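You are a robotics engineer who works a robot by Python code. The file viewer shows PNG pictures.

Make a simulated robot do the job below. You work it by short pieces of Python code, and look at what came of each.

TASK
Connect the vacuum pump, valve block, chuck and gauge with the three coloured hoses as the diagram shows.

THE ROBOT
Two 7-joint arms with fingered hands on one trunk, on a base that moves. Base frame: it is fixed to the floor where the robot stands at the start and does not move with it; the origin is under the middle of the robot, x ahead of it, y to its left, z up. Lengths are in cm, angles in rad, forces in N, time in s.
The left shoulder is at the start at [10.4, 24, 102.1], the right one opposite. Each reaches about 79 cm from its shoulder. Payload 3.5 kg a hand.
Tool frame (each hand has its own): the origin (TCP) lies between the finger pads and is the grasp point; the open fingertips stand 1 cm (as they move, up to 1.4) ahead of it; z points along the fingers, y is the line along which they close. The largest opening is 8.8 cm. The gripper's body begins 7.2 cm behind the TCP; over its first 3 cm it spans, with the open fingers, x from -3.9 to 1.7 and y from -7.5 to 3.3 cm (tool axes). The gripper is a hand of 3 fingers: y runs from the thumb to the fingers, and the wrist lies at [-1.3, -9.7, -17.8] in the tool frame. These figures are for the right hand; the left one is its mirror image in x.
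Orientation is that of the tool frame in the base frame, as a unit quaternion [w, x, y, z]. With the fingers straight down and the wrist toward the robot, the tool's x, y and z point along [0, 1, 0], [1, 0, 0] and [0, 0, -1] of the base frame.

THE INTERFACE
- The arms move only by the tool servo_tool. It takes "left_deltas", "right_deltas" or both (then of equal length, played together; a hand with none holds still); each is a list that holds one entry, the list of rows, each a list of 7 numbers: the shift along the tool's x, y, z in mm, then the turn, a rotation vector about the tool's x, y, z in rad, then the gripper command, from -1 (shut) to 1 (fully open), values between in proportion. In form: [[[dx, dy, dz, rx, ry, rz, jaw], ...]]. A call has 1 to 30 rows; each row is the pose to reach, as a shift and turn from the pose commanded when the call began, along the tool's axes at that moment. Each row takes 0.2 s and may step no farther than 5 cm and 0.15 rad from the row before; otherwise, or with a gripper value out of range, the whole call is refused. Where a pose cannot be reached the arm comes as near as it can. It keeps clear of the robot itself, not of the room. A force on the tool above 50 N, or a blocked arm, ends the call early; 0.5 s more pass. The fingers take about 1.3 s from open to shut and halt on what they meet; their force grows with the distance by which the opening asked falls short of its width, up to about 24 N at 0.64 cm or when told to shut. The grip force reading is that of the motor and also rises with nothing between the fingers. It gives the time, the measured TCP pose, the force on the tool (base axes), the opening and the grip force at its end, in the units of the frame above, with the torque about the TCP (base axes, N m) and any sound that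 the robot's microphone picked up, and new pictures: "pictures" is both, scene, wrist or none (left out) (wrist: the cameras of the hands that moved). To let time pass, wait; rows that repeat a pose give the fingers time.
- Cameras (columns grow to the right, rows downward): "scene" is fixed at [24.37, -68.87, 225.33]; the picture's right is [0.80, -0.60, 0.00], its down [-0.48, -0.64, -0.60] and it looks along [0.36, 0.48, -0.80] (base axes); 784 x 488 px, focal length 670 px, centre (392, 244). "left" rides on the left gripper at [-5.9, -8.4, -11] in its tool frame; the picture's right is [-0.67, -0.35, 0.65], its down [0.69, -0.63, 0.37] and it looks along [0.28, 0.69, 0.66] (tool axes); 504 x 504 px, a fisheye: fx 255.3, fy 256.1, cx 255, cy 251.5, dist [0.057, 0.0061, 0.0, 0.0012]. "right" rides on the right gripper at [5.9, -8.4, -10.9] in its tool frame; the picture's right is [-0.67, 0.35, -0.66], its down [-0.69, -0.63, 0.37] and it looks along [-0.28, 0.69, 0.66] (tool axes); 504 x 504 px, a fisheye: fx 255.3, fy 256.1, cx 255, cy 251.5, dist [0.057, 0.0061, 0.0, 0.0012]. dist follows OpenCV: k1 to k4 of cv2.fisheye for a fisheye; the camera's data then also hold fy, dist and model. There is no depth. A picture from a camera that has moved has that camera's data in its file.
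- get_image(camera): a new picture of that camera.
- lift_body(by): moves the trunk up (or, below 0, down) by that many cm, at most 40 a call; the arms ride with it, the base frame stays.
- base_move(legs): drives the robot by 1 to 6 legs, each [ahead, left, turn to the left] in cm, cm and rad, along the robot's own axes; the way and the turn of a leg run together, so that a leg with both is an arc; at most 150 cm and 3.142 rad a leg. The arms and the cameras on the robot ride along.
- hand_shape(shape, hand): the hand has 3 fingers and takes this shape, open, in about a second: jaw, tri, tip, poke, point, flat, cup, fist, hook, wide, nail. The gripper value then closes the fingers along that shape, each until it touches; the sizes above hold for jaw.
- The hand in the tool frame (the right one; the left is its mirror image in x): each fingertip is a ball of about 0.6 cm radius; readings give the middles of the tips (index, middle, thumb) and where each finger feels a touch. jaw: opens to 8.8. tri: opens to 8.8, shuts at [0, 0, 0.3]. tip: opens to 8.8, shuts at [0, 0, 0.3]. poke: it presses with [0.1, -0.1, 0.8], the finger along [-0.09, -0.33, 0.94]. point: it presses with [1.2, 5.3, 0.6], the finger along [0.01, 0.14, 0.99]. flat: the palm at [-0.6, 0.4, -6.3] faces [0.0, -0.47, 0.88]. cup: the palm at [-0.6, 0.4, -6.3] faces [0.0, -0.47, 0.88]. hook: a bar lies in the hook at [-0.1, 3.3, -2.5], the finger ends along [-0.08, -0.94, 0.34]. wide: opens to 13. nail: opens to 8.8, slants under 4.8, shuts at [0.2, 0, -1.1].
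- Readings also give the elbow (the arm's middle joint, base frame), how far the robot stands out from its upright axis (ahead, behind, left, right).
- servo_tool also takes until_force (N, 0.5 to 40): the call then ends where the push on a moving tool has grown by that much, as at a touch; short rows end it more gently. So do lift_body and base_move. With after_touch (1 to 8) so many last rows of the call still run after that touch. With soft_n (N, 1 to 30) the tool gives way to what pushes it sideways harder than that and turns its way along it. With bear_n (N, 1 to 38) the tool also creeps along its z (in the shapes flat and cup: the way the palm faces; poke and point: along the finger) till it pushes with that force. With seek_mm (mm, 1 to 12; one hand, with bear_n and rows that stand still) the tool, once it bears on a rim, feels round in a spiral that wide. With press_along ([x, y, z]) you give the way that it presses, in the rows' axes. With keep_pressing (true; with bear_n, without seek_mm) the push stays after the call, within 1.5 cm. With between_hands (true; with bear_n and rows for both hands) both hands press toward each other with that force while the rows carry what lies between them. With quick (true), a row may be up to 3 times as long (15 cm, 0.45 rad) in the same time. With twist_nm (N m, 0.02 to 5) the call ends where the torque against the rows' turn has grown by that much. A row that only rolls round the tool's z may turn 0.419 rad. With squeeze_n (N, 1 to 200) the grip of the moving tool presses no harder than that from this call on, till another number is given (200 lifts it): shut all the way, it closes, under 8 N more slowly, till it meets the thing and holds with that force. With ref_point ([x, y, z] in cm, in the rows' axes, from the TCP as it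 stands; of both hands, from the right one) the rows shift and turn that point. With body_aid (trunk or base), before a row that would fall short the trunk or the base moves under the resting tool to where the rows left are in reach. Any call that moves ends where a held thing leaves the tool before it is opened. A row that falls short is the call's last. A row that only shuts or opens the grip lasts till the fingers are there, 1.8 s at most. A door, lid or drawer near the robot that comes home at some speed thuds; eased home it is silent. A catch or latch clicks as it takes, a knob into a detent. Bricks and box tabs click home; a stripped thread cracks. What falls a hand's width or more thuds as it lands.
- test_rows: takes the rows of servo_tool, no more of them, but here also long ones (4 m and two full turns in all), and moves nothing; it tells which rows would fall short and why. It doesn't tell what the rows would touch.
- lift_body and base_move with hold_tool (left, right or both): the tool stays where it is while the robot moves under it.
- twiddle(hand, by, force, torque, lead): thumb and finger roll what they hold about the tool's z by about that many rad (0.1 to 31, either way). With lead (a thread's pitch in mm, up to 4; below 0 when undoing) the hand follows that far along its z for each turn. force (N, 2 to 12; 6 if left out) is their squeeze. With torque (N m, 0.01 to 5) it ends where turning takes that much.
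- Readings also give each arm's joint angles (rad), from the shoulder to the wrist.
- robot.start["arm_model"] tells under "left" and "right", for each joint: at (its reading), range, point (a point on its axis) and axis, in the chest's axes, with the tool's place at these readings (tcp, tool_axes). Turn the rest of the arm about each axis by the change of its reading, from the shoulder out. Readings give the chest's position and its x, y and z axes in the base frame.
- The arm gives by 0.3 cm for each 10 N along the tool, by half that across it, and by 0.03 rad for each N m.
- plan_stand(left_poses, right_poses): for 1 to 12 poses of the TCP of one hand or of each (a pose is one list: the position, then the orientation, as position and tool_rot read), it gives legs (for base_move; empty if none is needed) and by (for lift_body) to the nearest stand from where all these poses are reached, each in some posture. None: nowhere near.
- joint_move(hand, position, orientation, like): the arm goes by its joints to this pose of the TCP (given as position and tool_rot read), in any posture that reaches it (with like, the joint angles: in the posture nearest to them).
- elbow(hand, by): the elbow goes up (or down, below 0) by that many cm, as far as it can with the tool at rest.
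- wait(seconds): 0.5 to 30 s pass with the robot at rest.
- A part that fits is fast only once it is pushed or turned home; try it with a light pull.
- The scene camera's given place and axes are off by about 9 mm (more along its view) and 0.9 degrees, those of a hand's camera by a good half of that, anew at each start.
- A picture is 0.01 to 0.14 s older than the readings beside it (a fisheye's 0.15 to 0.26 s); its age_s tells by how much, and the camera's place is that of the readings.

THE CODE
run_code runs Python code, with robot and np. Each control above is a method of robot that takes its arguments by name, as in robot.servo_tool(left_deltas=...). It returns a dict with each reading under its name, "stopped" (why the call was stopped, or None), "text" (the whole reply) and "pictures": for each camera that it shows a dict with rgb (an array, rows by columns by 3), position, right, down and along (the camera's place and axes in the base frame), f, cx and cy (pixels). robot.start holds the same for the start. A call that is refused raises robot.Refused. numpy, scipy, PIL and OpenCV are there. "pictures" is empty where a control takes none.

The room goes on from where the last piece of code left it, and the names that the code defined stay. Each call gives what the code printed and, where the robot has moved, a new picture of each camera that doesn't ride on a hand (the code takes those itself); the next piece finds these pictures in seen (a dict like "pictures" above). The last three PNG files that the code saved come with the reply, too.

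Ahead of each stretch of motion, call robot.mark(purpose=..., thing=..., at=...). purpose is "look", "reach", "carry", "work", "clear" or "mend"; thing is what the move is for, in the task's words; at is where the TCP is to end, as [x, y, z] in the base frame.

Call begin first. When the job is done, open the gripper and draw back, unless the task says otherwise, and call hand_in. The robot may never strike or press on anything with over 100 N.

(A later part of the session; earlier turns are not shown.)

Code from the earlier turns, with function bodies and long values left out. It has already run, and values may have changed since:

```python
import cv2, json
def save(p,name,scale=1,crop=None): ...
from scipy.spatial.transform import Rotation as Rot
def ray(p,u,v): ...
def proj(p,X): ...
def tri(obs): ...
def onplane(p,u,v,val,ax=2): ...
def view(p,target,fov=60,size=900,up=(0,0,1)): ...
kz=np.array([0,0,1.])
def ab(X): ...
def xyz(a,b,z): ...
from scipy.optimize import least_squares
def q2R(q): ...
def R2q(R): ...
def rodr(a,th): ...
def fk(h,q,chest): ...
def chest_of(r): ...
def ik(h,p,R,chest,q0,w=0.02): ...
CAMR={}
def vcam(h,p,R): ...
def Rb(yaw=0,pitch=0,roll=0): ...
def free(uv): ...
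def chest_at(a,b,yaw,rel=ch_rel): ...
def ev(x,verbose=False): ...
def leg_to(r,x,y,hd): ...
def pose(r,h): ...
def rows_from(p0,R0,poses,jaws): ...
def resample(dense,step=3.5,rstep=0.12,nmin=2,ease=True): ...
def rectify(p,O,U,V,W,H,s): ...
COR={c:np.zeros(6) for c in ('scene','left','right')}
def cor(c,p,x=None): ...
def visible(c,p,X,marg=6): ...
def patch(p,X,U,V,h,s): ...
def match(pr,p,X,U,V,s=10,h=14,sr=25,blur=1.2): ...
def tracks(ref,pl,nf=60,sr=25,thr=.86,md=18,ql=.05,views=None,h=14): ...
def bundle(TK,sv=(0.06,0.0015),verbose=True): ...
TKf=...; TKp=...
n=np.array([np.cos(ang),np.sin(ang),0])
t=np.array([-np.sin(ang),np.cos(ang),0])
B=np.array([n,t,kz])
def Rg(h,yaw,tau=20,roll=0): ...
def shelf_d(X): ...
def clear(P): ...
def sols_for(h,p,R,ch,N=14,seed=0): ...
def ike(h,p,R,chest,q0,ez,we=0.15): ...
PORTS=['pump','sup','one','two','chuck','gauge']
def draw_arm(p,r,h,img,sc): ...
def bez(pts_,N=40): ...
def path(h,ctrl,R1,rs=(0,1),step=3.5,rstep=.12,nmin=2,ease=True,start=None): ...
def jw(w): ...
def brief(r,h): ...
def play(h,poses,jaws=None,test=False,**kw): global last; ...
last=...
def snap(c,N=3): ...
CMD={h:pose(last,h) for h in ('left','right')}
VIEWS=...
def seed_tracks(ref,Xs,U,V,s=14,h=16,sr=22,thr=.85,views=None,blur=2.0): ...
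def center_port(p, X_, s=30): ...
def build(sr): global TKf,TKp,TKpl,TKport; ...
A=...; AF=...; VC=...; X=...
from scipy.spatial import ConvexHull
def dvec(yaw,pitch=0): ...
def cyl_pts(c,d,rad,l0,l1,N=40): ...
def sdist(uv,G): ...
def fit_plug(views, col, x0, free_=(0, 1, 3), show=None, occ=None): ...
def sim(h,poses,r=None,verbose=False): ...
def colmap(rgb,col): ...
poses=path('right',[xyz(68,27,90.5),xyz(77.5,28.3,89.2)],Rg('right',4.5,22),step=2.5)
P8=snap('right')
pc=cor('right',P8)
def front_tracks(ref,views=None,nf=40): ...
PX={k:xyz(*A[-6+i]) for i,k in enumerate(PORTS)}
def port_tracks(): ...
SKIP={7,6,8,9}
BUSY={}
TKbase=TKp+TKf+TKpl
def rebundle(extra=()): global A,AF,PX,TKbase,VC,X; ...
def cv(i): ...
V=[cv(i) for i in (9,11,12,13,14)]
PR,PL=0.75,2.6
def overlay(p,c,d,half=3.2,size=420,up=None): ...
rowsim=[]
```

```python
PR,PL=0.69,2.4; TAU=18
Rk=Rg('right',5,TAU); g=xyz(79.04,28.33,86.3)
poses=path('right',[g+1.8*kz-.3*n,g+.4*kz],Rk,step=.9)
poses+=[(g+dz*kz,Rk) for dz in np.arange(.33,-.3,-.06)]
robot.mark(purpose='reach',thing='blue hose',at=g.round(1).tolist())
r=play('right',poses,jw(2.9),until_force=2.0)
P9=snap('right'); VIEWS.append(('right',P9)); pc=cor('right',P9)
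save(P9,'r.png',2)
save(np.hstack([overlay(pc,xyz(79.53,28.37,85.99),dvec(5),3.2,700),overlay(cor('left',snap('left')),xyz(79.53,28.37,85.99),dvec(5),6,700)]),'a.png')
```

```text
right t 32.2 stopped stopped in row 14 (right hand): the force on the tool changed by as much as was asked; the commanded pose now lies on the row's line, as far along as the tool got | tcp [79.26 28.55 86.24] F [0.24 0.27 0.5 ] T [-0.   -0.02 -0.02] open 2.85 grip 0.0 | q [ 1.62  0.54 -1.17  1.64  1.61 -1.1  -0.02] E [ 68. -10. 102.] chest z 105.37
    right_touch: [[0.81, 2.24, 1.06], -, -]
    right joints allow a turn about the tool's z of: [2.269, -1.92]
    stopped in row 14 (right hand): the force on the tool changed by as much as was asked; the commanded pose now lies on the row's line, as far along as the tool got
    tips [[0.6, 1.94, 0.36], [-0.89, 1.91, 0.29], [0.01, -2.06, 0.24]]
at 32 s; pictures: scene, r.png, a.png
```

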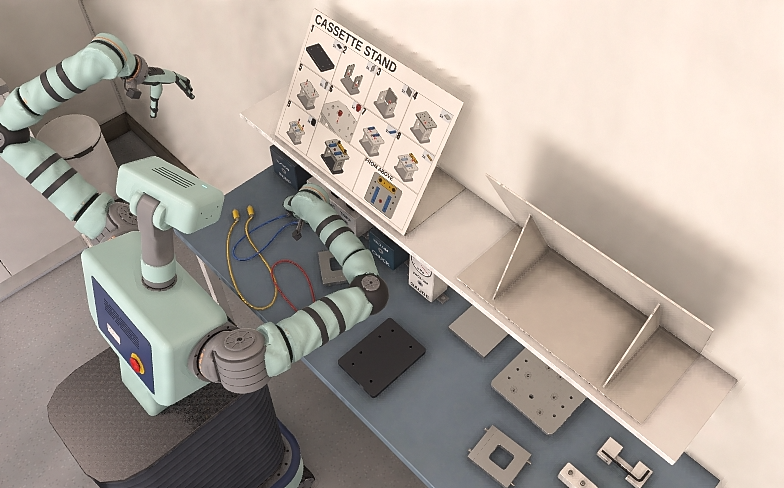

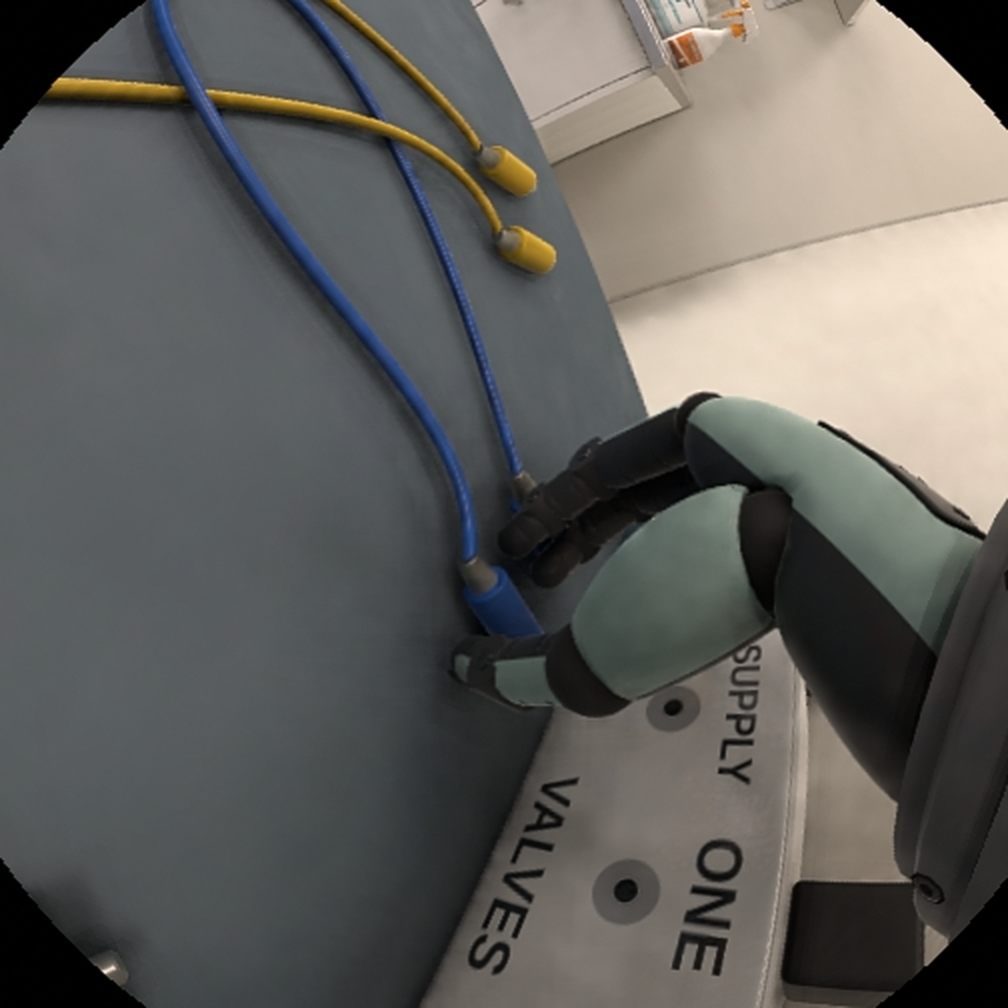

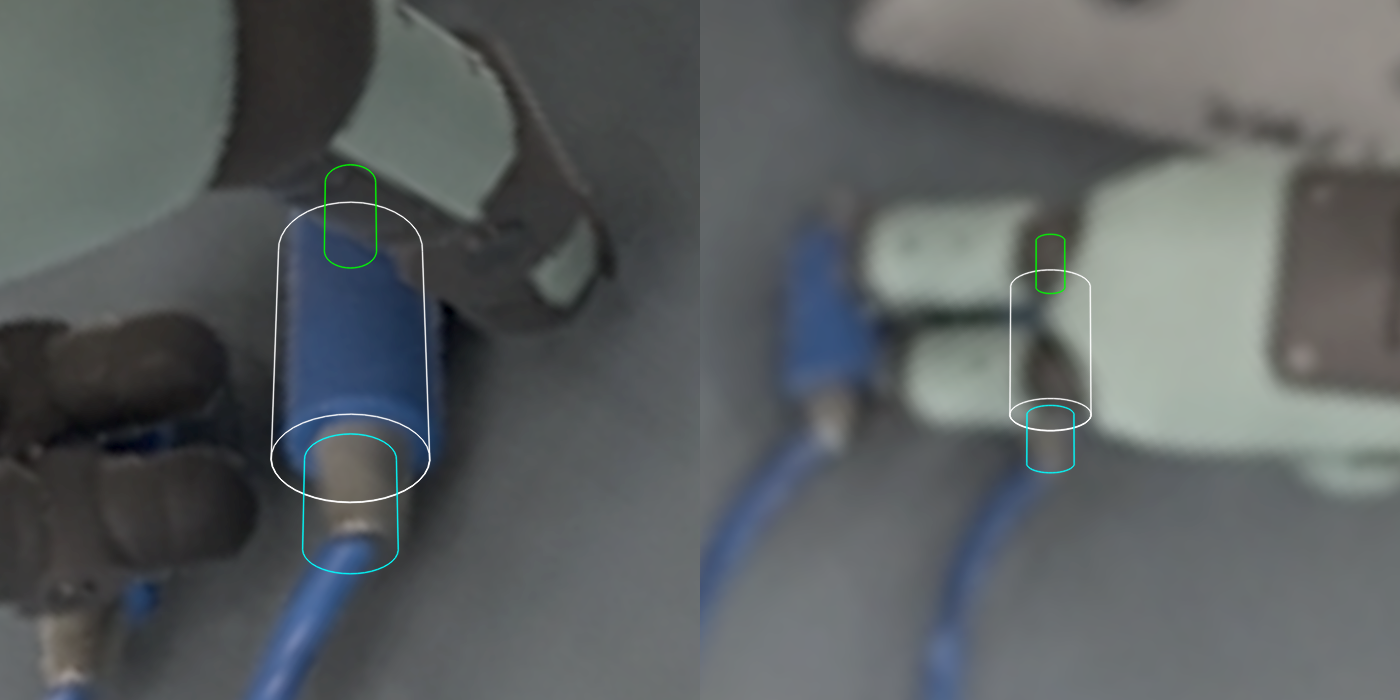

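```python
rebundle(front_tracks(15,views=[2,11,12,13,14,15]))
def toolcam(h,p):
    # calibrated camera in the tool frame
    d=dict(p); C=CAMR0[h]; d.update(position=CAMP0[h].copy(),right=C[:,0],down=C[:,1],along=C[:,2]); return cor(h,d)
CAMP0={'right':np.array([5.9,-8.4,-10.9]),'left':np.array([-5.9,-8.4,-11.])}; CAMR0=CAMR
rr=robot.get_image(camera='right'); print(rr.keys())
p_,R_=pose(last,'right'); print('cam in tool',R_.T@(P9['position']-p_), R_.T@(rr['pictures']['right']['position']-p_))
print(rr['text'])
for i in range(3): print(robot.get_image(camera='right')['pictures']['right']['position'])
tc=toolcam('right',P9); im=cv2.resize(P9['rgb'][230:380,190:340],None,fx=6,fy=6,interpolation=cv2.INTER_CUBIC); im=np.clip(255*(im/255.)**.6,0,255).astype(np.uint8)
for tp in [[0.52,2.05,0.26],[-0.92,2.03,0.3],[0.01,-2.06,0.24]]:
    uv=(proj(tc,np.array(tp))-[190,230]+.5)*6-.5; rad=255*.6/np.linalg.norm(np.array(tp)-tc['position'])*6
    cv2.circle(im,tuple(uv.astype(int)),int(rad),(255,255,0),1)
save(im,'a.png')
save(np.hstack([overlay(cv(i),xyz(79.6,28.35,85.99),dvec(5),3.2,500) for i in (13,14,15)]),'b.png')
```

```text
tracks 146 median px 0.09536358960242747 obs [114, 94, 97, 109, 111, 83, 87, 0, 28, 25, 61, 70, 37, 34, 15, 9]
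scene [ 0.08 -0.54  1.83] [ 0.72  0.12 -0.11] +- [0.15 0.14 0.17] [0.05 0.06 0.07]
left [-0.2  -0.32  0.45] [-0.29 -0.13  0.03] +- [0.07 0.08 0.08] [0.07 0.07 0.07]
right [-0.09  0.19  0.24] [ 0.22 -0.34  0.13] +- [0.06 0.05 0.07] [0.06 0.05 0.06]
pump [84.81 42.62 89.51] [2, 3, 4, 10, 12]
sup [84.8  29.   89.58] [0, 1, 2, 3, 4, 10, 11, 12]
one [84.81 23.   89.61] [0, 1, 2, 3, 4, 10, 11, 12, 13, 14, 15]
two [84.84 17.   89.62] [0, 1, 2, 3, 4, 10, 11, 12, 13]
chuck [84.91  4.01 89.65] [1, 2, 3, 4, 10, 11]
gauge [85.   -9.79 89.58] [0, 1, 2, 3, 4]
view corr (last 4)
 [[-0.07 -0.04  0.11  0.01 -0.08 -0.05]
 [ 0.01  0.06  0.06 -0.02  0.04  0.02]
 [-0.06 -0.12 -0.05  0.01 -0.04  0.01]
 [-0.05 -0.03  0.13  0.03 -0.01  0.01]]
dict_keys(['stopped', 'text', 'taken', 'pictures'])
cam in tool [  5.99  -8.46 -10.93] [  5.99  -8.46 -10.93]
taken
[67.79 28.47 94.7 ]
[67.79 28.47 94.7 ]
[67.79 28.47 94.7 ]
at 32 s; pictures: a.png, b.png
```

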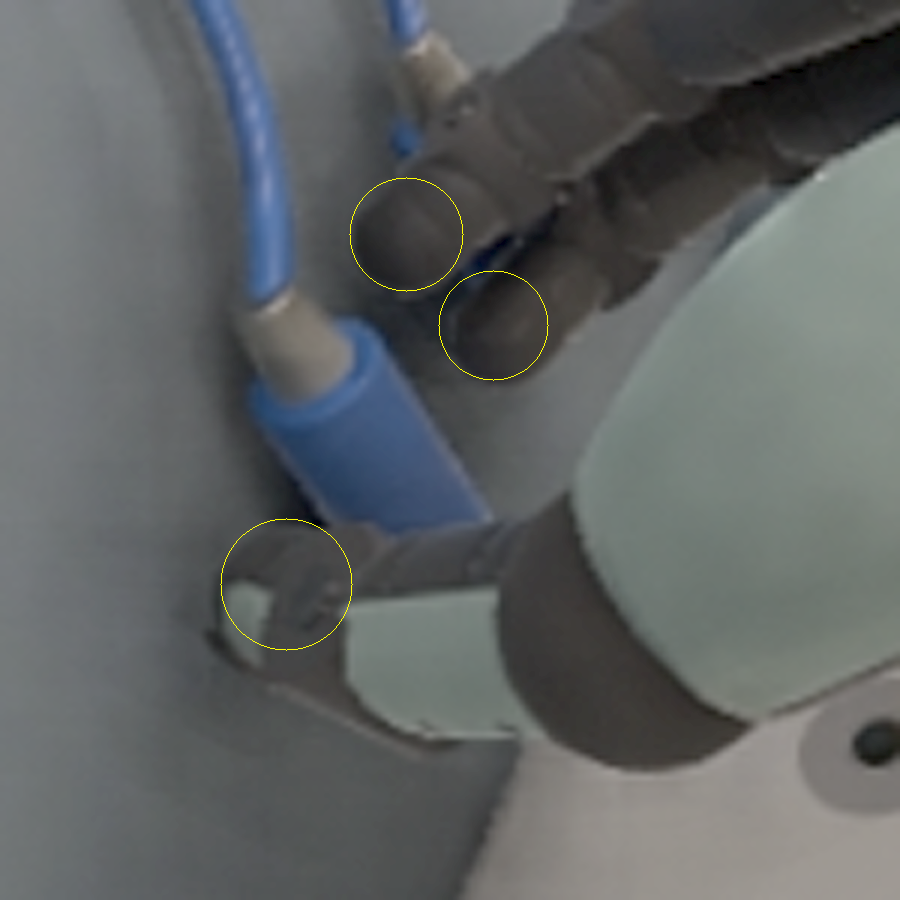

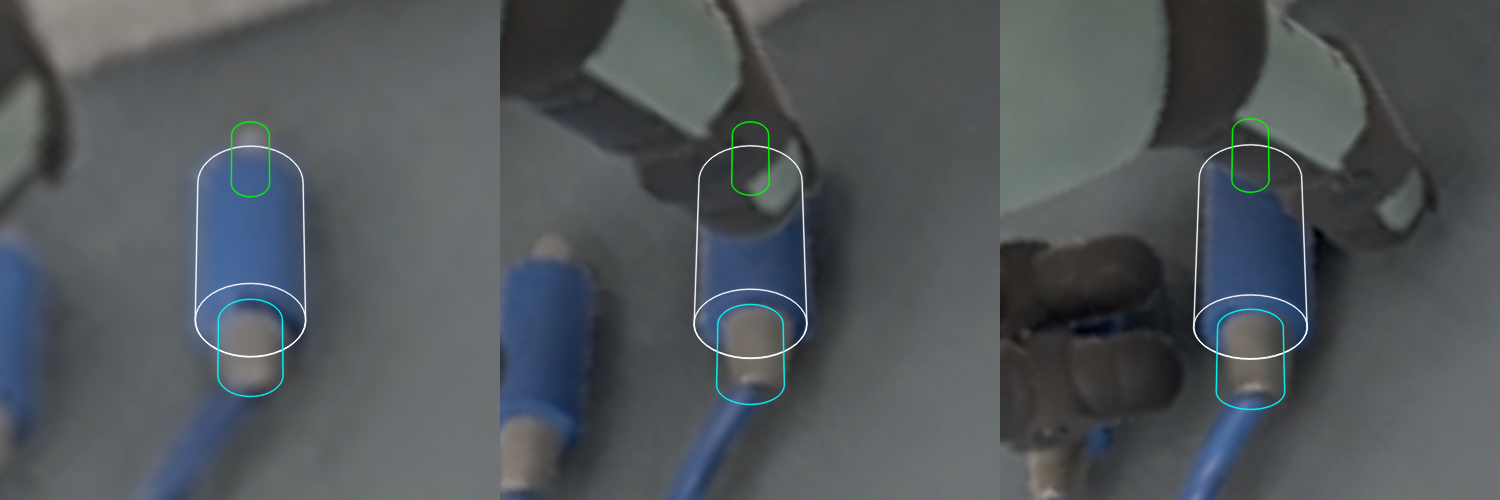

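```python
def Cm(p): return np.array([p['right'],p['down'],p['along']]).T
for h in CAMR0:
    u,_,vt=np.linalg.svd(CAMR0[h]); CAMR0[h]=u@vt
def tool_from_cam(h,pc):
    tc=toolcam(h,pc); R=Cm(pc)@Cm(tc).T; return pc['position']-R@tc['position'],R
pt,Rt=tool_from_cam('right',cv(15)); print('true tcp',ab(pt),'rot diff deg',np.degrees(Rot.from_matrix(Rt@Rk.T).as_rotvec()),'reading',ab(pose(last,'right')[0]),np.degrees(Rot.from_matrix(pose(last,'right')[1]@Rk.T).as_rotvec()))
print('view14 tcp',ab(tool_from_cam('right',cv(14))[0]),'cmd 77.5 28.3 89.2; view13',ab(tool_from_cam('right',cv(13))[0]),'cmd 66 24 101')
cpl=xyz(79.6,28.31,85.99); d=dvec(5)
for nm,tp in zip(('index','middle','thumb'),[[0.52,2.05,0.26],[-0.92,2.03,0.3],[0.01,-2.06,0.24]]):
    w=pt+Rt@np.array(tp)-cpl; print(nm,'from rear %.2f'%(w@d+1.2),'lat %.2f'%(w@np.cross(kz,d)),'up %.2f'%w[2])
print('plug in tool',Rt.T@(cpl-pt))
```

```text
true tcp [79.2  28.58 86.16] rot diff deg [ 0.46 -0.23  0.2 ] reading [79.26 28.55 86.24] [ 0.43 -0.02  0.14]
view14 tcp [77.46 28.29 89.06] cmd 77.5 28.3 89.2; view13 [ 65.97  23.94 101.21] cmd 66 24 101
index from rear 0.40 lat 2.35 up -0.22
middle from rear 1.78 lat 2.33 up 0.19
thumb from rear 0.90 lat -1.76 up -0.07
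plug in tool [-0.3  -0.3   0.28]
at 32 s; pictures: none, as the robot has not moved
```

```python
CMD['right']=(xyz(79.04,28.33,86.2),Rk)
g=xyz(78.95,28.12,86.27)
robot.mark(purpose='reach',thing='blue hose',at=g.round(1).tolist())
r=play('right',[(g,Rk)]*4,[jw(2.9),-1,-1,-1])
P10=snap('right'); VIEWS.append(('right',P10)); save(P10,'r.png',2)
def zoom(p,box=(190,230,340,380),s=6,gam=.6):
    im=cv2.resize(p['rgb'][box[1]:box[3],box[0]:box[2]],None,fx=s,fy=s,interpolation=cv2.INTER_CUBIC); return np.clip(255*(im/255.)**gam,0,255).astype(np.uint8)
save(zoom(P10),'a.png')
```

```text
right t 34.1 stopped None | tcp [79.13 28.35 86.4 ] F [ 1.56 -0.41  3.5 ] T [-0.06 -0.01 -0.03] open 0.54 grip 24.0 | q [ 1.62  0.54 -1.16  1.65  1.61 -1.1  -0.02] E [ 68. -10. 102.] chest z 105.38
    right_touch: [[0.6, 0.74, 0.4], [-0.81, 0.75, 0.75], [0.05, -0.51, 0.39]]
    right joints allow a turn about the tool's z of: [2.269, -2.094]
    tips [[0.55, 0.99, 0.44], [-0.83, 1.0, 0.27], [-0.14, -0.83, 0.12]]
at 34 s; pictures: scene, r.png, a.png
```

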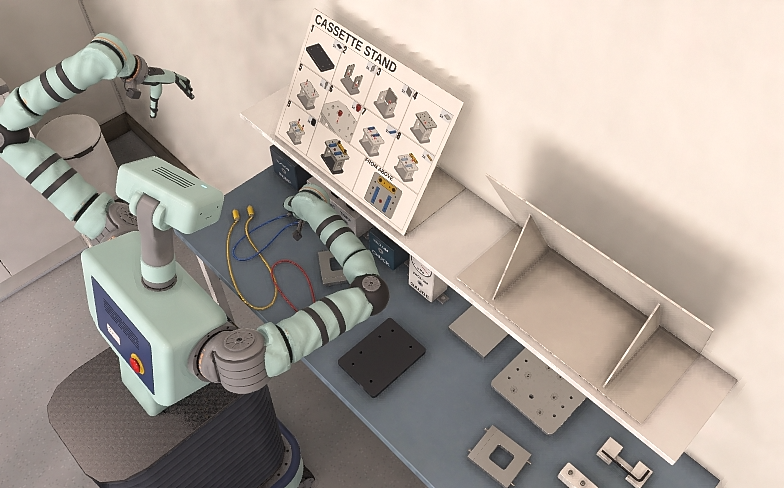

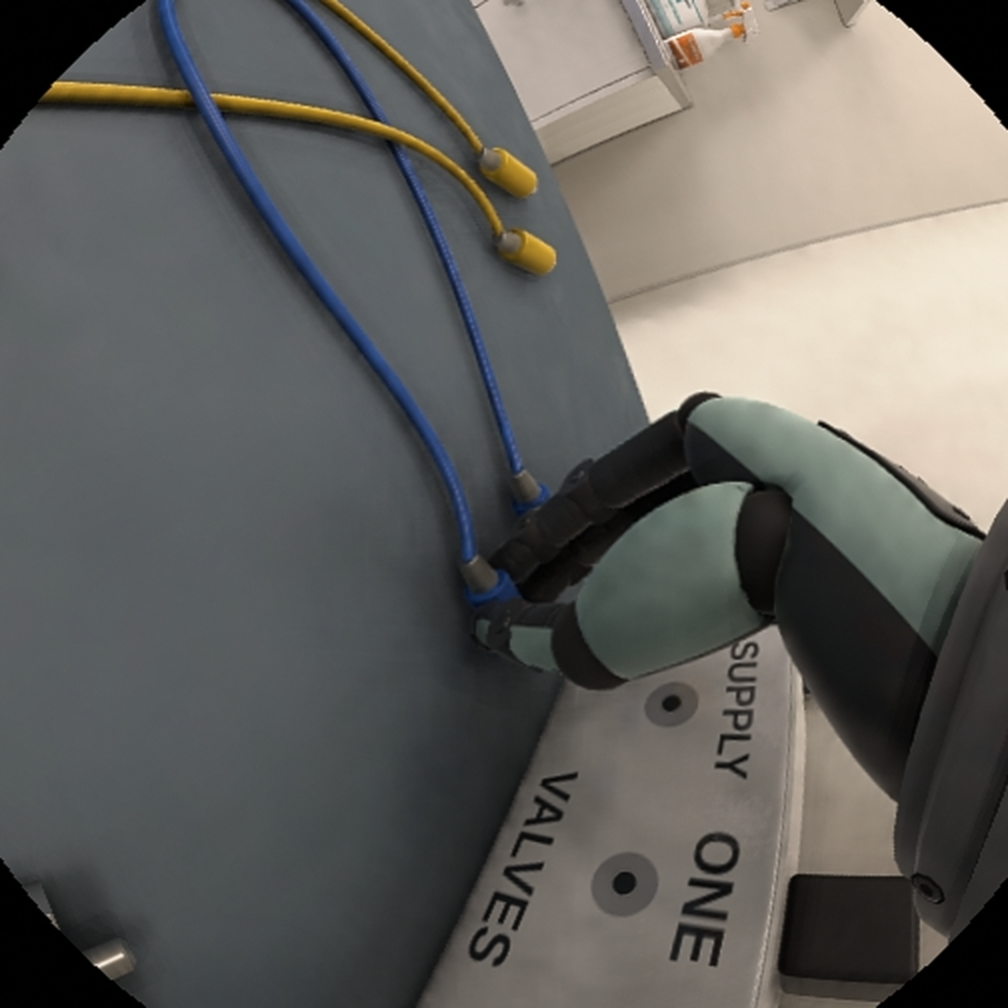

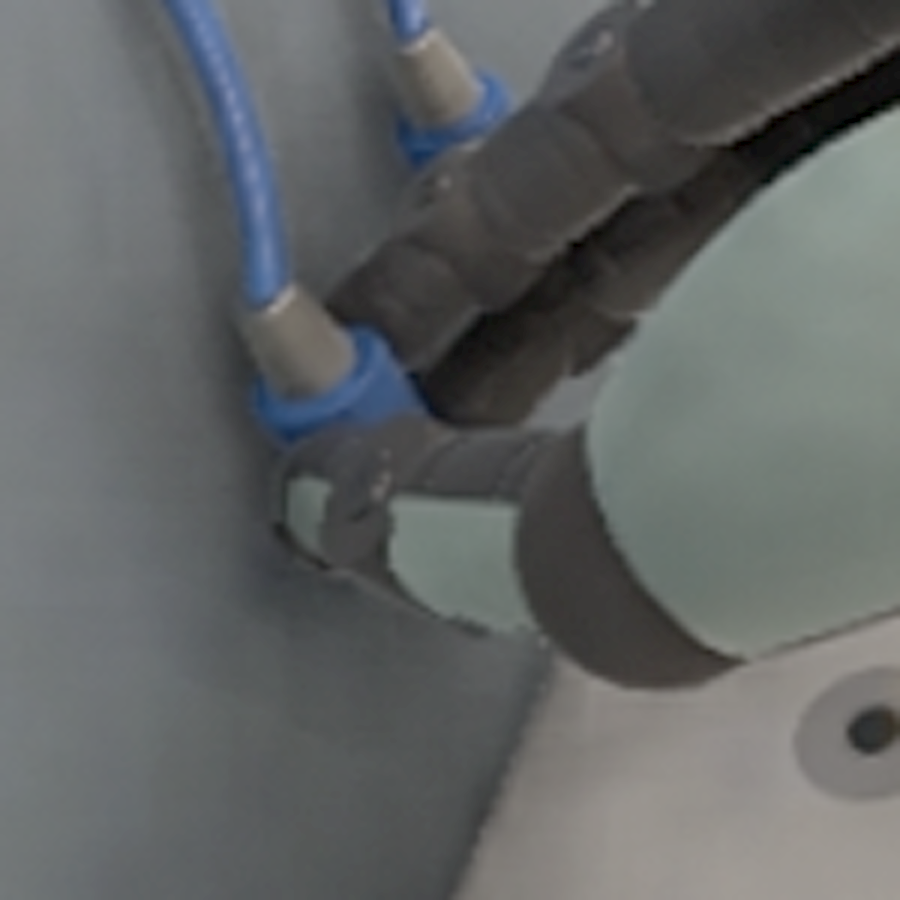

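```python
TZ=85.0
def Rins(h,roll=12,tau=None): return Rg(h,-0.2,TAU if tau is None else tau,roll if h=='right' else -roll)
robot.mark(purpose='carry',thing='blue hose',at=xyz(83,4,90).round(1).tolist())
g0=CMD['right'][0]
poses=path('right',[g0+2.5*kz,xyz(78.5,25.5,90.0)],Rg('right',3,TAU,5),step=1.2)
sim('right',poses)
r=play('right',poses,-1)
P11=snap('right'); VIEWS.append(('right',P11)); save(P11,'r.png',2)
save(np.hstack([zoom(P10,(215,260,295,340),9),zoom(P11,(215,260,295,340),9)]),'a.png')
```

```text
sim: rows 6 shelf clr 1.6 ik err 0.00 elbow zmin 102 joint margin 0.73 end E [ 68. -14. 103.] W [ 75.  14. 106.] q [ 1.61  0.68 -1.1   1.78  1.65 -1.08  0.04]
right t 35.8 stopped None | tcp [78.58 25.58 89.96] F [ 0.28 -0.14 -0.2 ] T [-0.01  0.   -0.01] open 0.44 grip 24.3 | q [ 1.6   0.67 -1.1   1.78  1.64 -1.07  0.03] E [ 68. -14. 103.] chest z 105.37
    right_touch: [[0.56, 0.67, 0.37], [-0.66, 0.74, 0.82], [0.03, -0.47, 0.38]]
    right joints allow a turn about the tool's z of: [1.92, -4.189]
    tips [[0.55, 0.99, 0.44], [-0.93, 1.01, 0.26], [-0.05, -0.83, 0.24]]
at 36 s; pictures: scene, r.png, a.png
```

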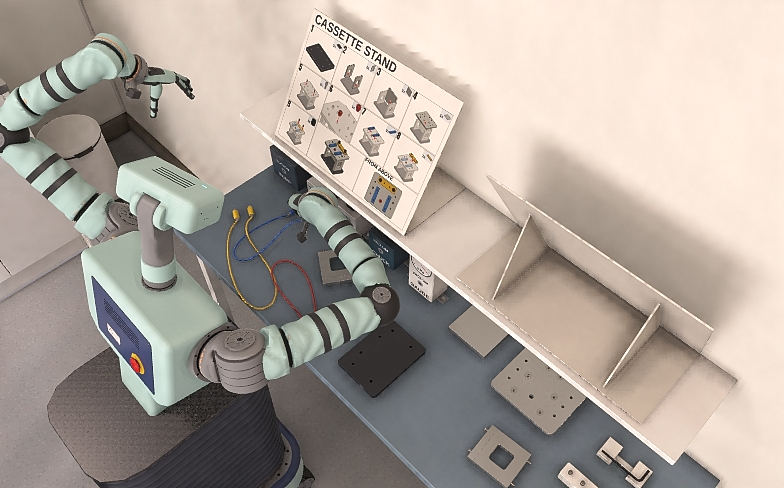

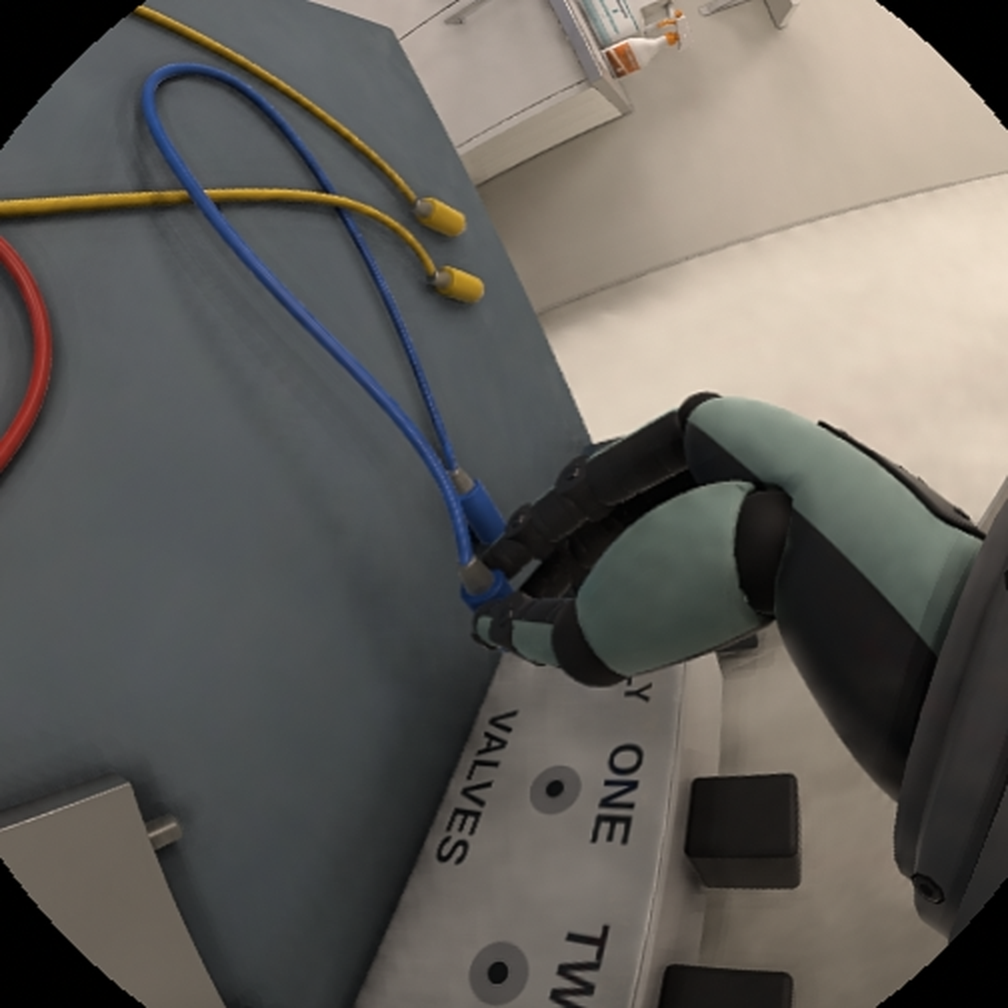

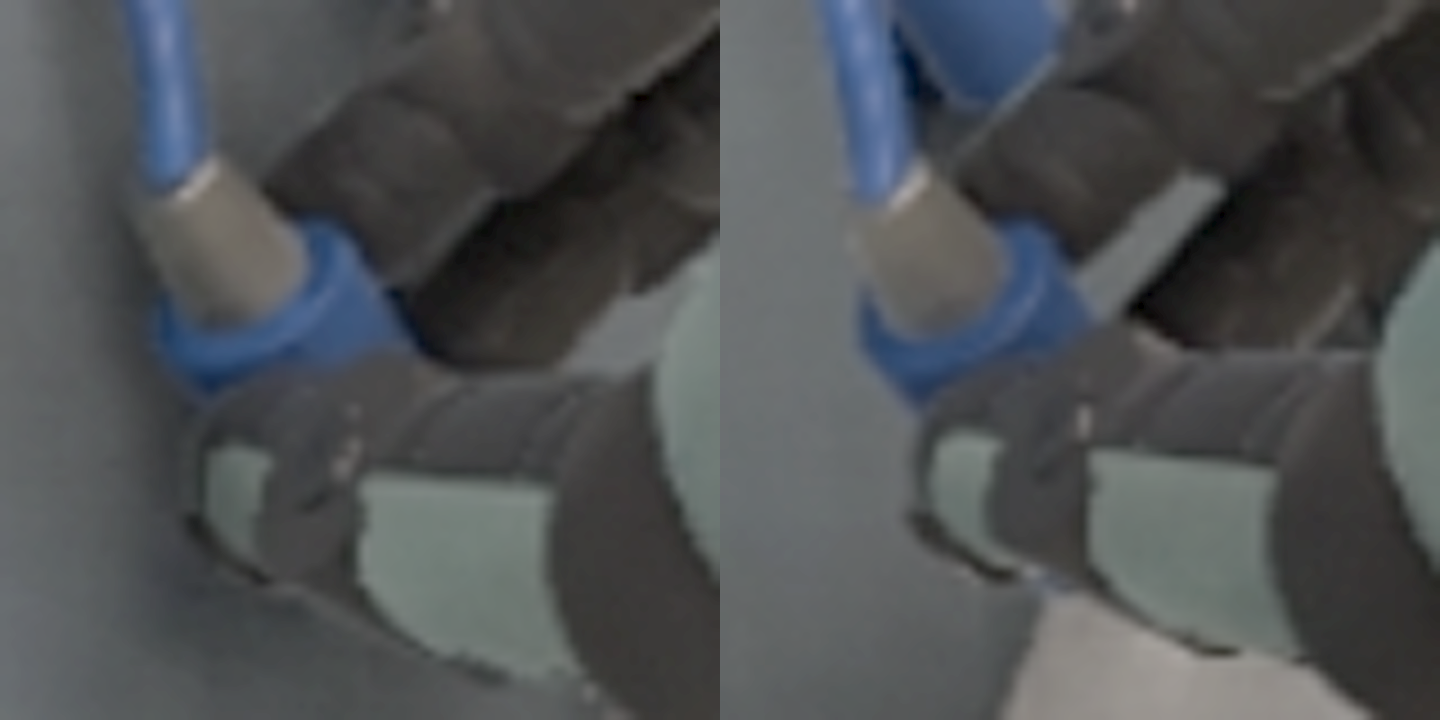

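```python
rebundle(front_tracks(17,views=[2,11,12,13,14,15,16,17]))
GEO=dict(R=.66,Rf=.70,L=2.4,rb0=.43,rb1=.33,Lb=.85,Lf=.15)
def frame(d):
    u=np.cross(d,[0.3,0.1,1.]); u/=np.linalg.norm(u); return u,np.cross(d,u)
def circ(c,d,rad,N=48):
    u,v=frame(d); th=np.linspace(0,2*np.pi,N,endpoint=False); return c+rad*(np.cos(th)[:,None]*u+np.sin(th)[:,None]*v)
def parts(rear,d,G=None):
    G=G or GEO
    return dict(sl=np.r_[circ(rear,d,G['R']),circ(rear+G['L']*d,d,G['R'])],fl=np.r_[circ(rear,d,G['Rf']),circ(rear+G['Lf']*d,d,G['Rf'])],
      barb=np.r_[circ(rear,d,G['rb0']),circ(rear-G['Lb']*d,d,G['rb1'])],pin=np.r_[circ(rear+G['L']*d,d,.25),circ(rear+(G['L']+.85)*d,d,.25)],ring=circ(rear,d,G['Rf']),bend=circ(rear-G['Lb']*d,d,G['rb1']))
def show_fit(p,cam,rear,d,box,s=10,gam=.6,lines=True):
    im=zoom(p,box,s,gam)
    if lines:
      for k,P in parts(rear,d).items():
        uv=(proj(cam,P)-box[:2]+.5)*s-.5; cv2.polylines(im,[(uv[ConvexHull(uv).vertices]*16).astype(np.int32)],True,(0,255,0) if k=='pin' else (255,255,255) if k in('sl','fl','ring') else (255,255,0),1,cv2.LINE_AA,4)
    return im
def synth_fit(p,cam,col,pose_fn,y0,occ_polys=(),prior=None,geo_keys=(),sig=.55):
    # fits the sleeve's colour silhouette (barb cut out); occ_polys are ignored regions (pixels)
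    y=np.array(list(y0)+[GEO[k] for k in geo_keys],float); ny=len(y0); cmf=colmap(p['rgb'],col)
    om=np.ones(p['rgb'].shape[:2],np.uint8)
    for pl_ in occ_polys: cv2.fillPoly(om,[(np.array(pl_)*16).astype(np.int32)],0,cv2.LINE_8,4)
    def geo(y): g=dict(GEO); g.update({k:y[ny+i] for i,k in enumerate(geo_keys)}); return g
    for it in range(3):
        rear,d=pose_fn(y[:ny]); P=parts(rear,d,geo(y)); uv=proj(cam,P['sl']); lo=(uv.min(0)-5).astype(int); hi=(uv.max(0)+6).astype(int)
        G=np.stack(np.meshgrid(np.arange(lo[0],hi[0]),np.arange(lo[1],hi[1])),-1).reshape(-1,2); s=sdist(uv,G)
        keep=(s<3.5)&(om[G[:,1],G[:,0]]>0)&(sdist(proj(cam,np.r_[circ(rear-.7*d,d,.5),circ(rear-1.8*d,d,.7)]),G)>0); G=G[keep]; cm=cmf[G[:,1],G[:,0]]
        def model(y):
            rear,d=pose_fn(y[:ny]); P=parts(rear,d,geo(y)); sg=lambda s:1/(1+np.exp(np.clip(s/sig,-30,30)))
            return sg(np.minimum(sdist(proj(cam,P['sl']),G),sdist(proj(cam,P['fl']),G)))*(1-sg(sdist(proj(cam,P['barb']),G)))
        m=model(y); fg=np.median(cm[m>.9]); bg=np.median(cm[m<.1]); obs=np.clip((cm-bg)/(fg-bg),0,1)
        f=lambda y: np.r_[(model(y)-obs)/.25,prior(y[:ny]) if prior else []]
        s=least_squares(f,y,loss='soft_l1',f_scale=1.,x_scale='jac'); y=s.x
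    cov=np.linalg.pinv(s.jac.T@s.jac)
    return y,np.sqrt(np.diag(cov))
c15=cv(15)
thumb15=[(226,318),(250,315),(275,313),(285,340),(226,340)]
y,sd_=synth_fit(P9,c15,'blue',lambda y:(xyz(y[0],y[1],85.69),dvec(y[2])),[78.65,28.5,5],[thumb15,[(250,260),(280,260),(280,280),(256,280)]],geo_keys=('R','Rf','rb0'))
print(y,sd_); GEO.update(R=y[3],Rf=y[4],rb0=y[5])
box=(215,260,295,340)
save(np.hstack([show_fit(P9,c15,xyz(y[0],y[1],85.69),dvec(y[2]),box,9),zoom(P11,box,9)]),'a.png')
```

```text
tracks 155 median px 0.09420661160843842 obs [114, 94, 98, 109, 111, 83, 87, 0, 28, 25, 61, 72, 38, 43, 23, 16, 9, 10]
scene [ 0.06 -0.54  1.89] [ 0.72  0.13 -0.12] +- [0.15 0.14 0.16] [0.05 0.06 0.07]
left [-0.2  -0.32  0.47] [-0.28 -0.13  0.02] +- [0.07 0.08 0.08] [0.07 0.07 0.07]
right [-0.11  0.17  0.26] [ 0.23 -0.33  0.12] +- [0.06 0.05 0.07] [0.06 0.05 0.06]
pump [84.82 42.62 89.52] [2, 3, 4, 10, 12]
sup [84.81 29.   89.59] [0, 1, 2, 3, 4, 10, 11, 12]
one [84.83 23.01 89.62] [0, 1, 2, 3, 4, 10, 11, 12, 13, 14, 15, 16, 17]
two [84.85 17.01 89.63] [0, 1, 2, 3, 4, 10, 11, 12, 13]
chuck [84.93  4.02 89.66] [1, 2, 3, 4, 10, 11]
gauge [85.02 -9.77 89.6 ] [0, 1, 2, 3, 4]
view corr (last 4)
 [[-0.03 -0.13 -0.1   0.   -0.04  0.  ]
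 [-0.02 -0.02  0.1   0.03  0.    0.  ]
 [-0.11  0.03 -0.01 -0.01 -0.02  0.02]
 [ 0.01 -0.07  0.1   0.04 -0.01 -0.01]]
[78.59 28.47  2.05  0.68  0.75  0.43] [0.01 0.01 0.42 0.01 0.01 0.01]
at 36 s; pictures: a.png
```

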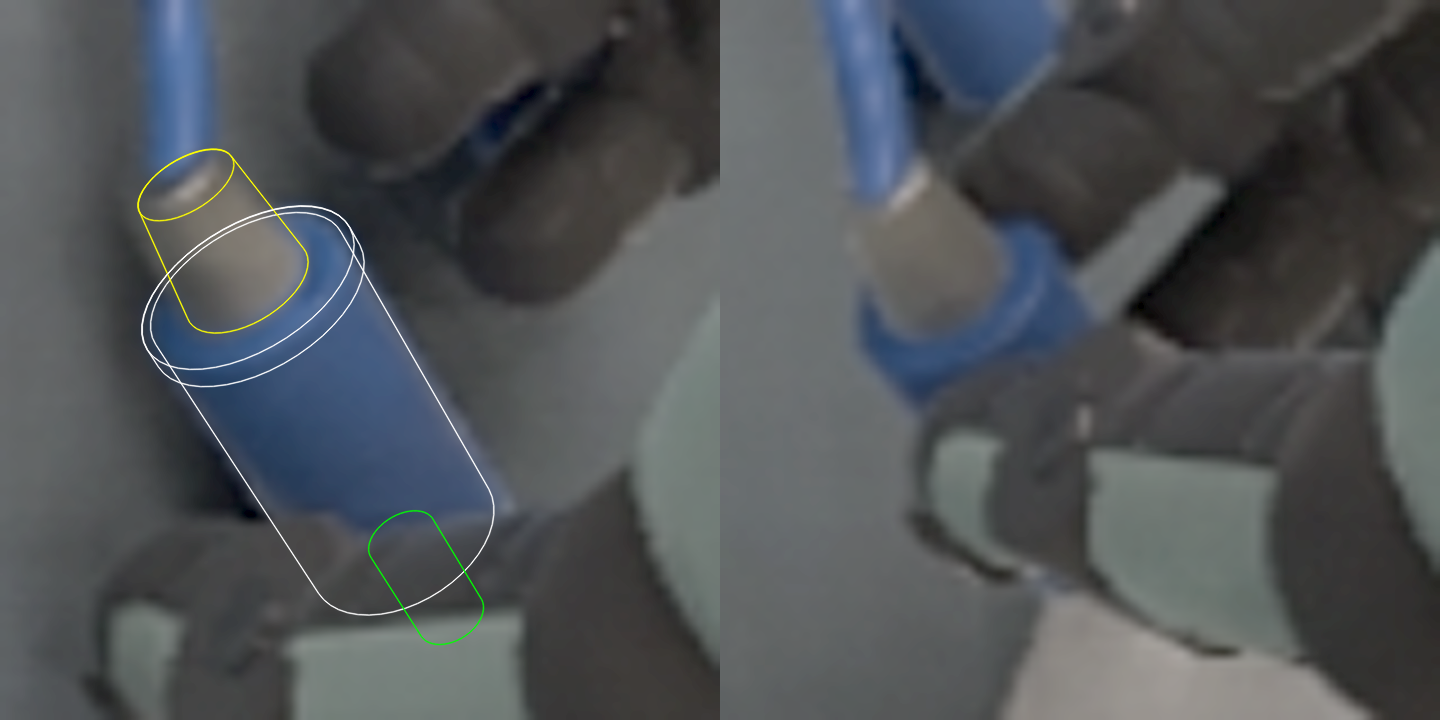

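```python
def edge_fit(cam,pts_,pose_fn,y0,box,s,prior=None,geo_keys=()):
    ny=len(y0); y=np.array(list(y0)+[GEO[k] for k in geo_keys],float)
    U={k:(np.array(v,float)+.5)/s-.5+box[:2] for k,v in pts_.items()}
    def f(y):
        g=dict(GEO); g.update({k:y[ny+i] for i,k in enumerate(geo_keys)}); rear,d=pose_fn(y[:ny]); P=parts(rear,d,g)
        return np.r_[np.concatenate([sdist(proj(cam,P[k]),u) for k,u in U.items()])/.35,prior(y[:ny]) if prior else []]
    so=least_squares(f,y,x_scale='jac',diff_step=None); cov=np.linalg.pinv(so.jac.T@so.jac)
    print('rms',np.sqrt(np.mean(so.fun**2)).round(2),'y',so.x,'+-',np.sqrt(np.diag(cov))); return so.x
p15={'sl':[(395,300),(450,392),(505,485),(200,400),(235,455),(262,497)],'fl':[(325,220),(352,235),(160,330),(168,355)],
     'ring':[(335,295),(285,345),(225,367)],'barb':[(140,235),(165,280),(190,312),(228,331),(275,313),(303,265),(272,215),(240,172)]}
y=edge_fit(c15,p15,lambda y:(xyz(y[0],y[1],85.69),dvec(y[2])),[78.6,28.5,5],box,9,geo_keys=('R','Rf','rb0','rb1'))
GEO.update(R=y[3],Rf=y[4],rb0=y[5],rb1=y[6]); rear15,d15=xyz(y[0],y[1],85.69),dvec(y[2])
pt,Rt=tool_from_cam('right',c15); print('in tool at 15',Rt.T@(rear15-pt),Rt.T@d15)
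tc=toolcam('right',P11)
def dtool(h,tau,yaw):
    s=-1 if h=='right' else 1; ta,ya=np.radians(tau),np.radians(yaw); return np.array([s*np.cos(ta)*np.cos(ya),np.sin(ya),np.sin(ta)*np.cos(ya)])
p17={'sl':[(165,372),(192,408),(352,285),(366,315),(322,595)],'fl':[(305,222),(332,238),(138,322),(143,345)],
     'ring':[(305,308),(260,350),(205,368)],'barb':[(140,265),(170,310),(212,337),(255,322),(283,275),(250,218),(222,182)]}
yh=edge_fit(tc,p17,lambda y:(np.array(y[:3]),dtool('right',y[3],y[4])),[.6,.1,.6,18,0],box,9,prior=lambda y:[(y[1]+y[4]*.01-.1)/.06,y[4]/2.5,(y[3]-18)/6])
rear,d=np.array(yh[:3]),dtool('right',yh[3],yh[4]); print('tip in tool',rear+3.25*d)
save(np.hstack([show_fit(P9,c15,rear15,d15,box,9),show_fit(P11,tc,rear,d,box,9)]),'a.png')
```

```text
rms 0.94 y [78.64 28.49  6.06  0.71  0.68  0.38  0.37] +- [0.01 0.01 0.54 0.01 0.01 0.01 0.01]
in tool at 15 [ 0.7  -0.03  0.31] [-0.95  0.02  0.31]
rms 1.3 y [ 0.62  0.15  0.71 18.8   0.5 ] +- [0.03 0.05 0.06 1.25 0.81]
tip in tool [-2.46  0.18  1.76]
at 36 s; pictures: a.png
```

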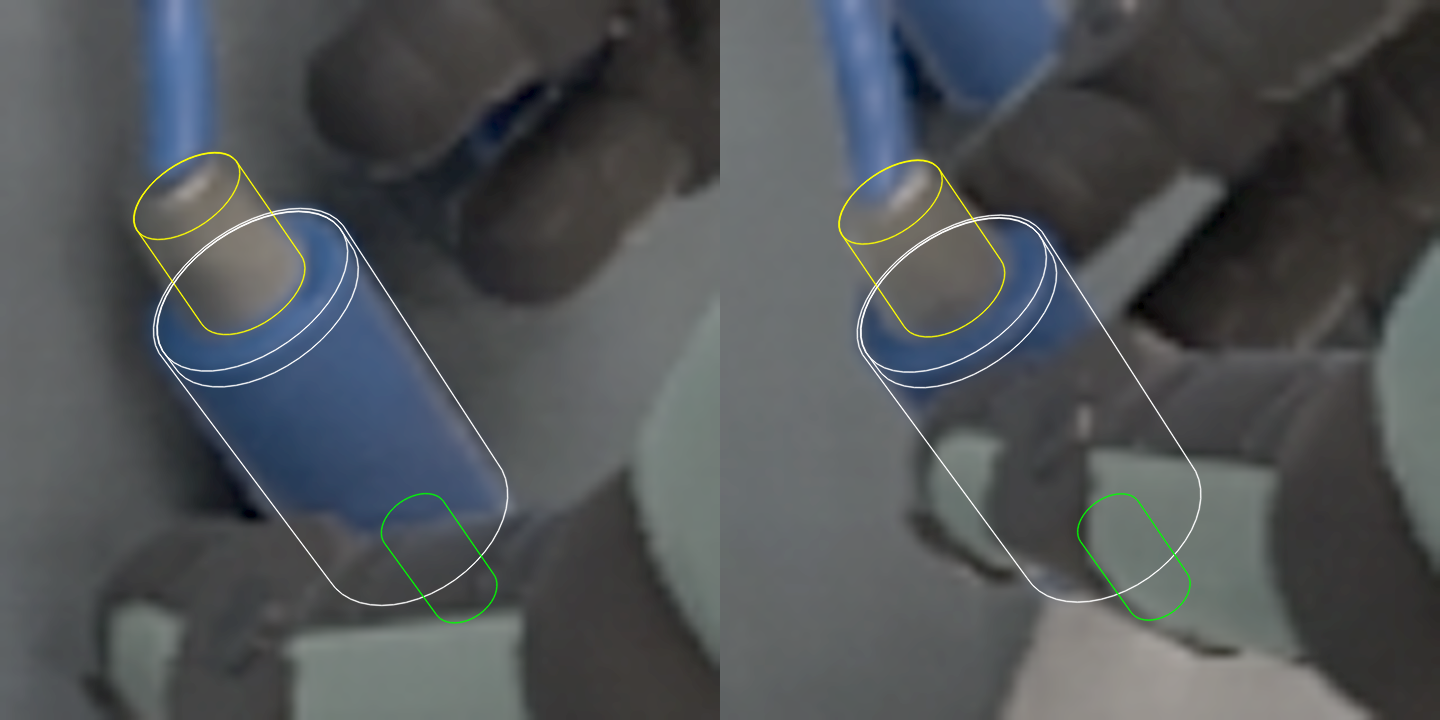

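```python
NN=dvec(-0.2)
HOLD=dict(rear=np.array([.67,.08,.61]),d=dtool('right',18.8,.5))
def ins_pose(h,port,gap,roll=12,off=(0,0)):
    R=Rins(h,roll); a=R@HOLD['d']; ax=np.cross(a,NN); R=Rot.from_rotvec(ax/np.linalg.norm(ax)*np.arcsin(np.linalg.norm(ax))).as_matrix()@R
    tip=HOLD['rear']+3.25*HOLD['d']
    return PX[port]-gap*NN+off[0]*t+off[1]*kz-R@tip,R
pi_,Ri_=ins_pose('right','chuck',3.6)
poses=path('right',[xyz(77.5,18,91.5),xyz(77,6,91),pi_],Ri_,step=2.2)
sim('right',poses); print(ab(pi_))
robot.mark(purpose='carry',thing='blue hose',at=ins_pose('right','chuck',-.85)[0].round(1).tolist())
r=play('right',poses,-1)
P12=snap('right'); VIEWS.append(('right',P12)); save(P12,'r.png',2)
save(np.hstack([zoom(P11,box,9),zoom(P12,box,9)]),'a.png'); save(snap('left',1),'l.png',2)
```

```text
sim: rows 12 shelf clr 1.4 ik err 0.00 elbow zmin 103 joint margin 0.44 end E [ 55. -31. 103.] W [ 74.  -9. 105.] q [ 1.17  1.32 -0.79  2.04  2.06 -0.92 -0.53]
[78.51  3.8  90.42]
right t 37.8 stopped stopped in row 9 (right hand): the held thing left the tool; the commanded pose is now the measured one | tcp [77.71 12.84 91.  ] F [0.66 0.42 0.1 ] T [ 0.    0.02 -0.01] open 0.01 grip 16.4 | q [ 1.4   1.08 -0.95  2.05  1.8  -0.99 -0.17] E [ 61. -26. 103.] chest z 105.37
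    right joints allow a turn about the tool's z of: [1.92, -4.189]
    stopped in row 9 (right hand): the held thing left the tool; the commanded pose is now the measured one
    tips [[0.57, 0.51, 0.47], [-0.9, 0.39, 0.25], [-0.06, -0.36, 0.21]]
at 38 s; pictures: scene, r.png, a.png, l.png
```

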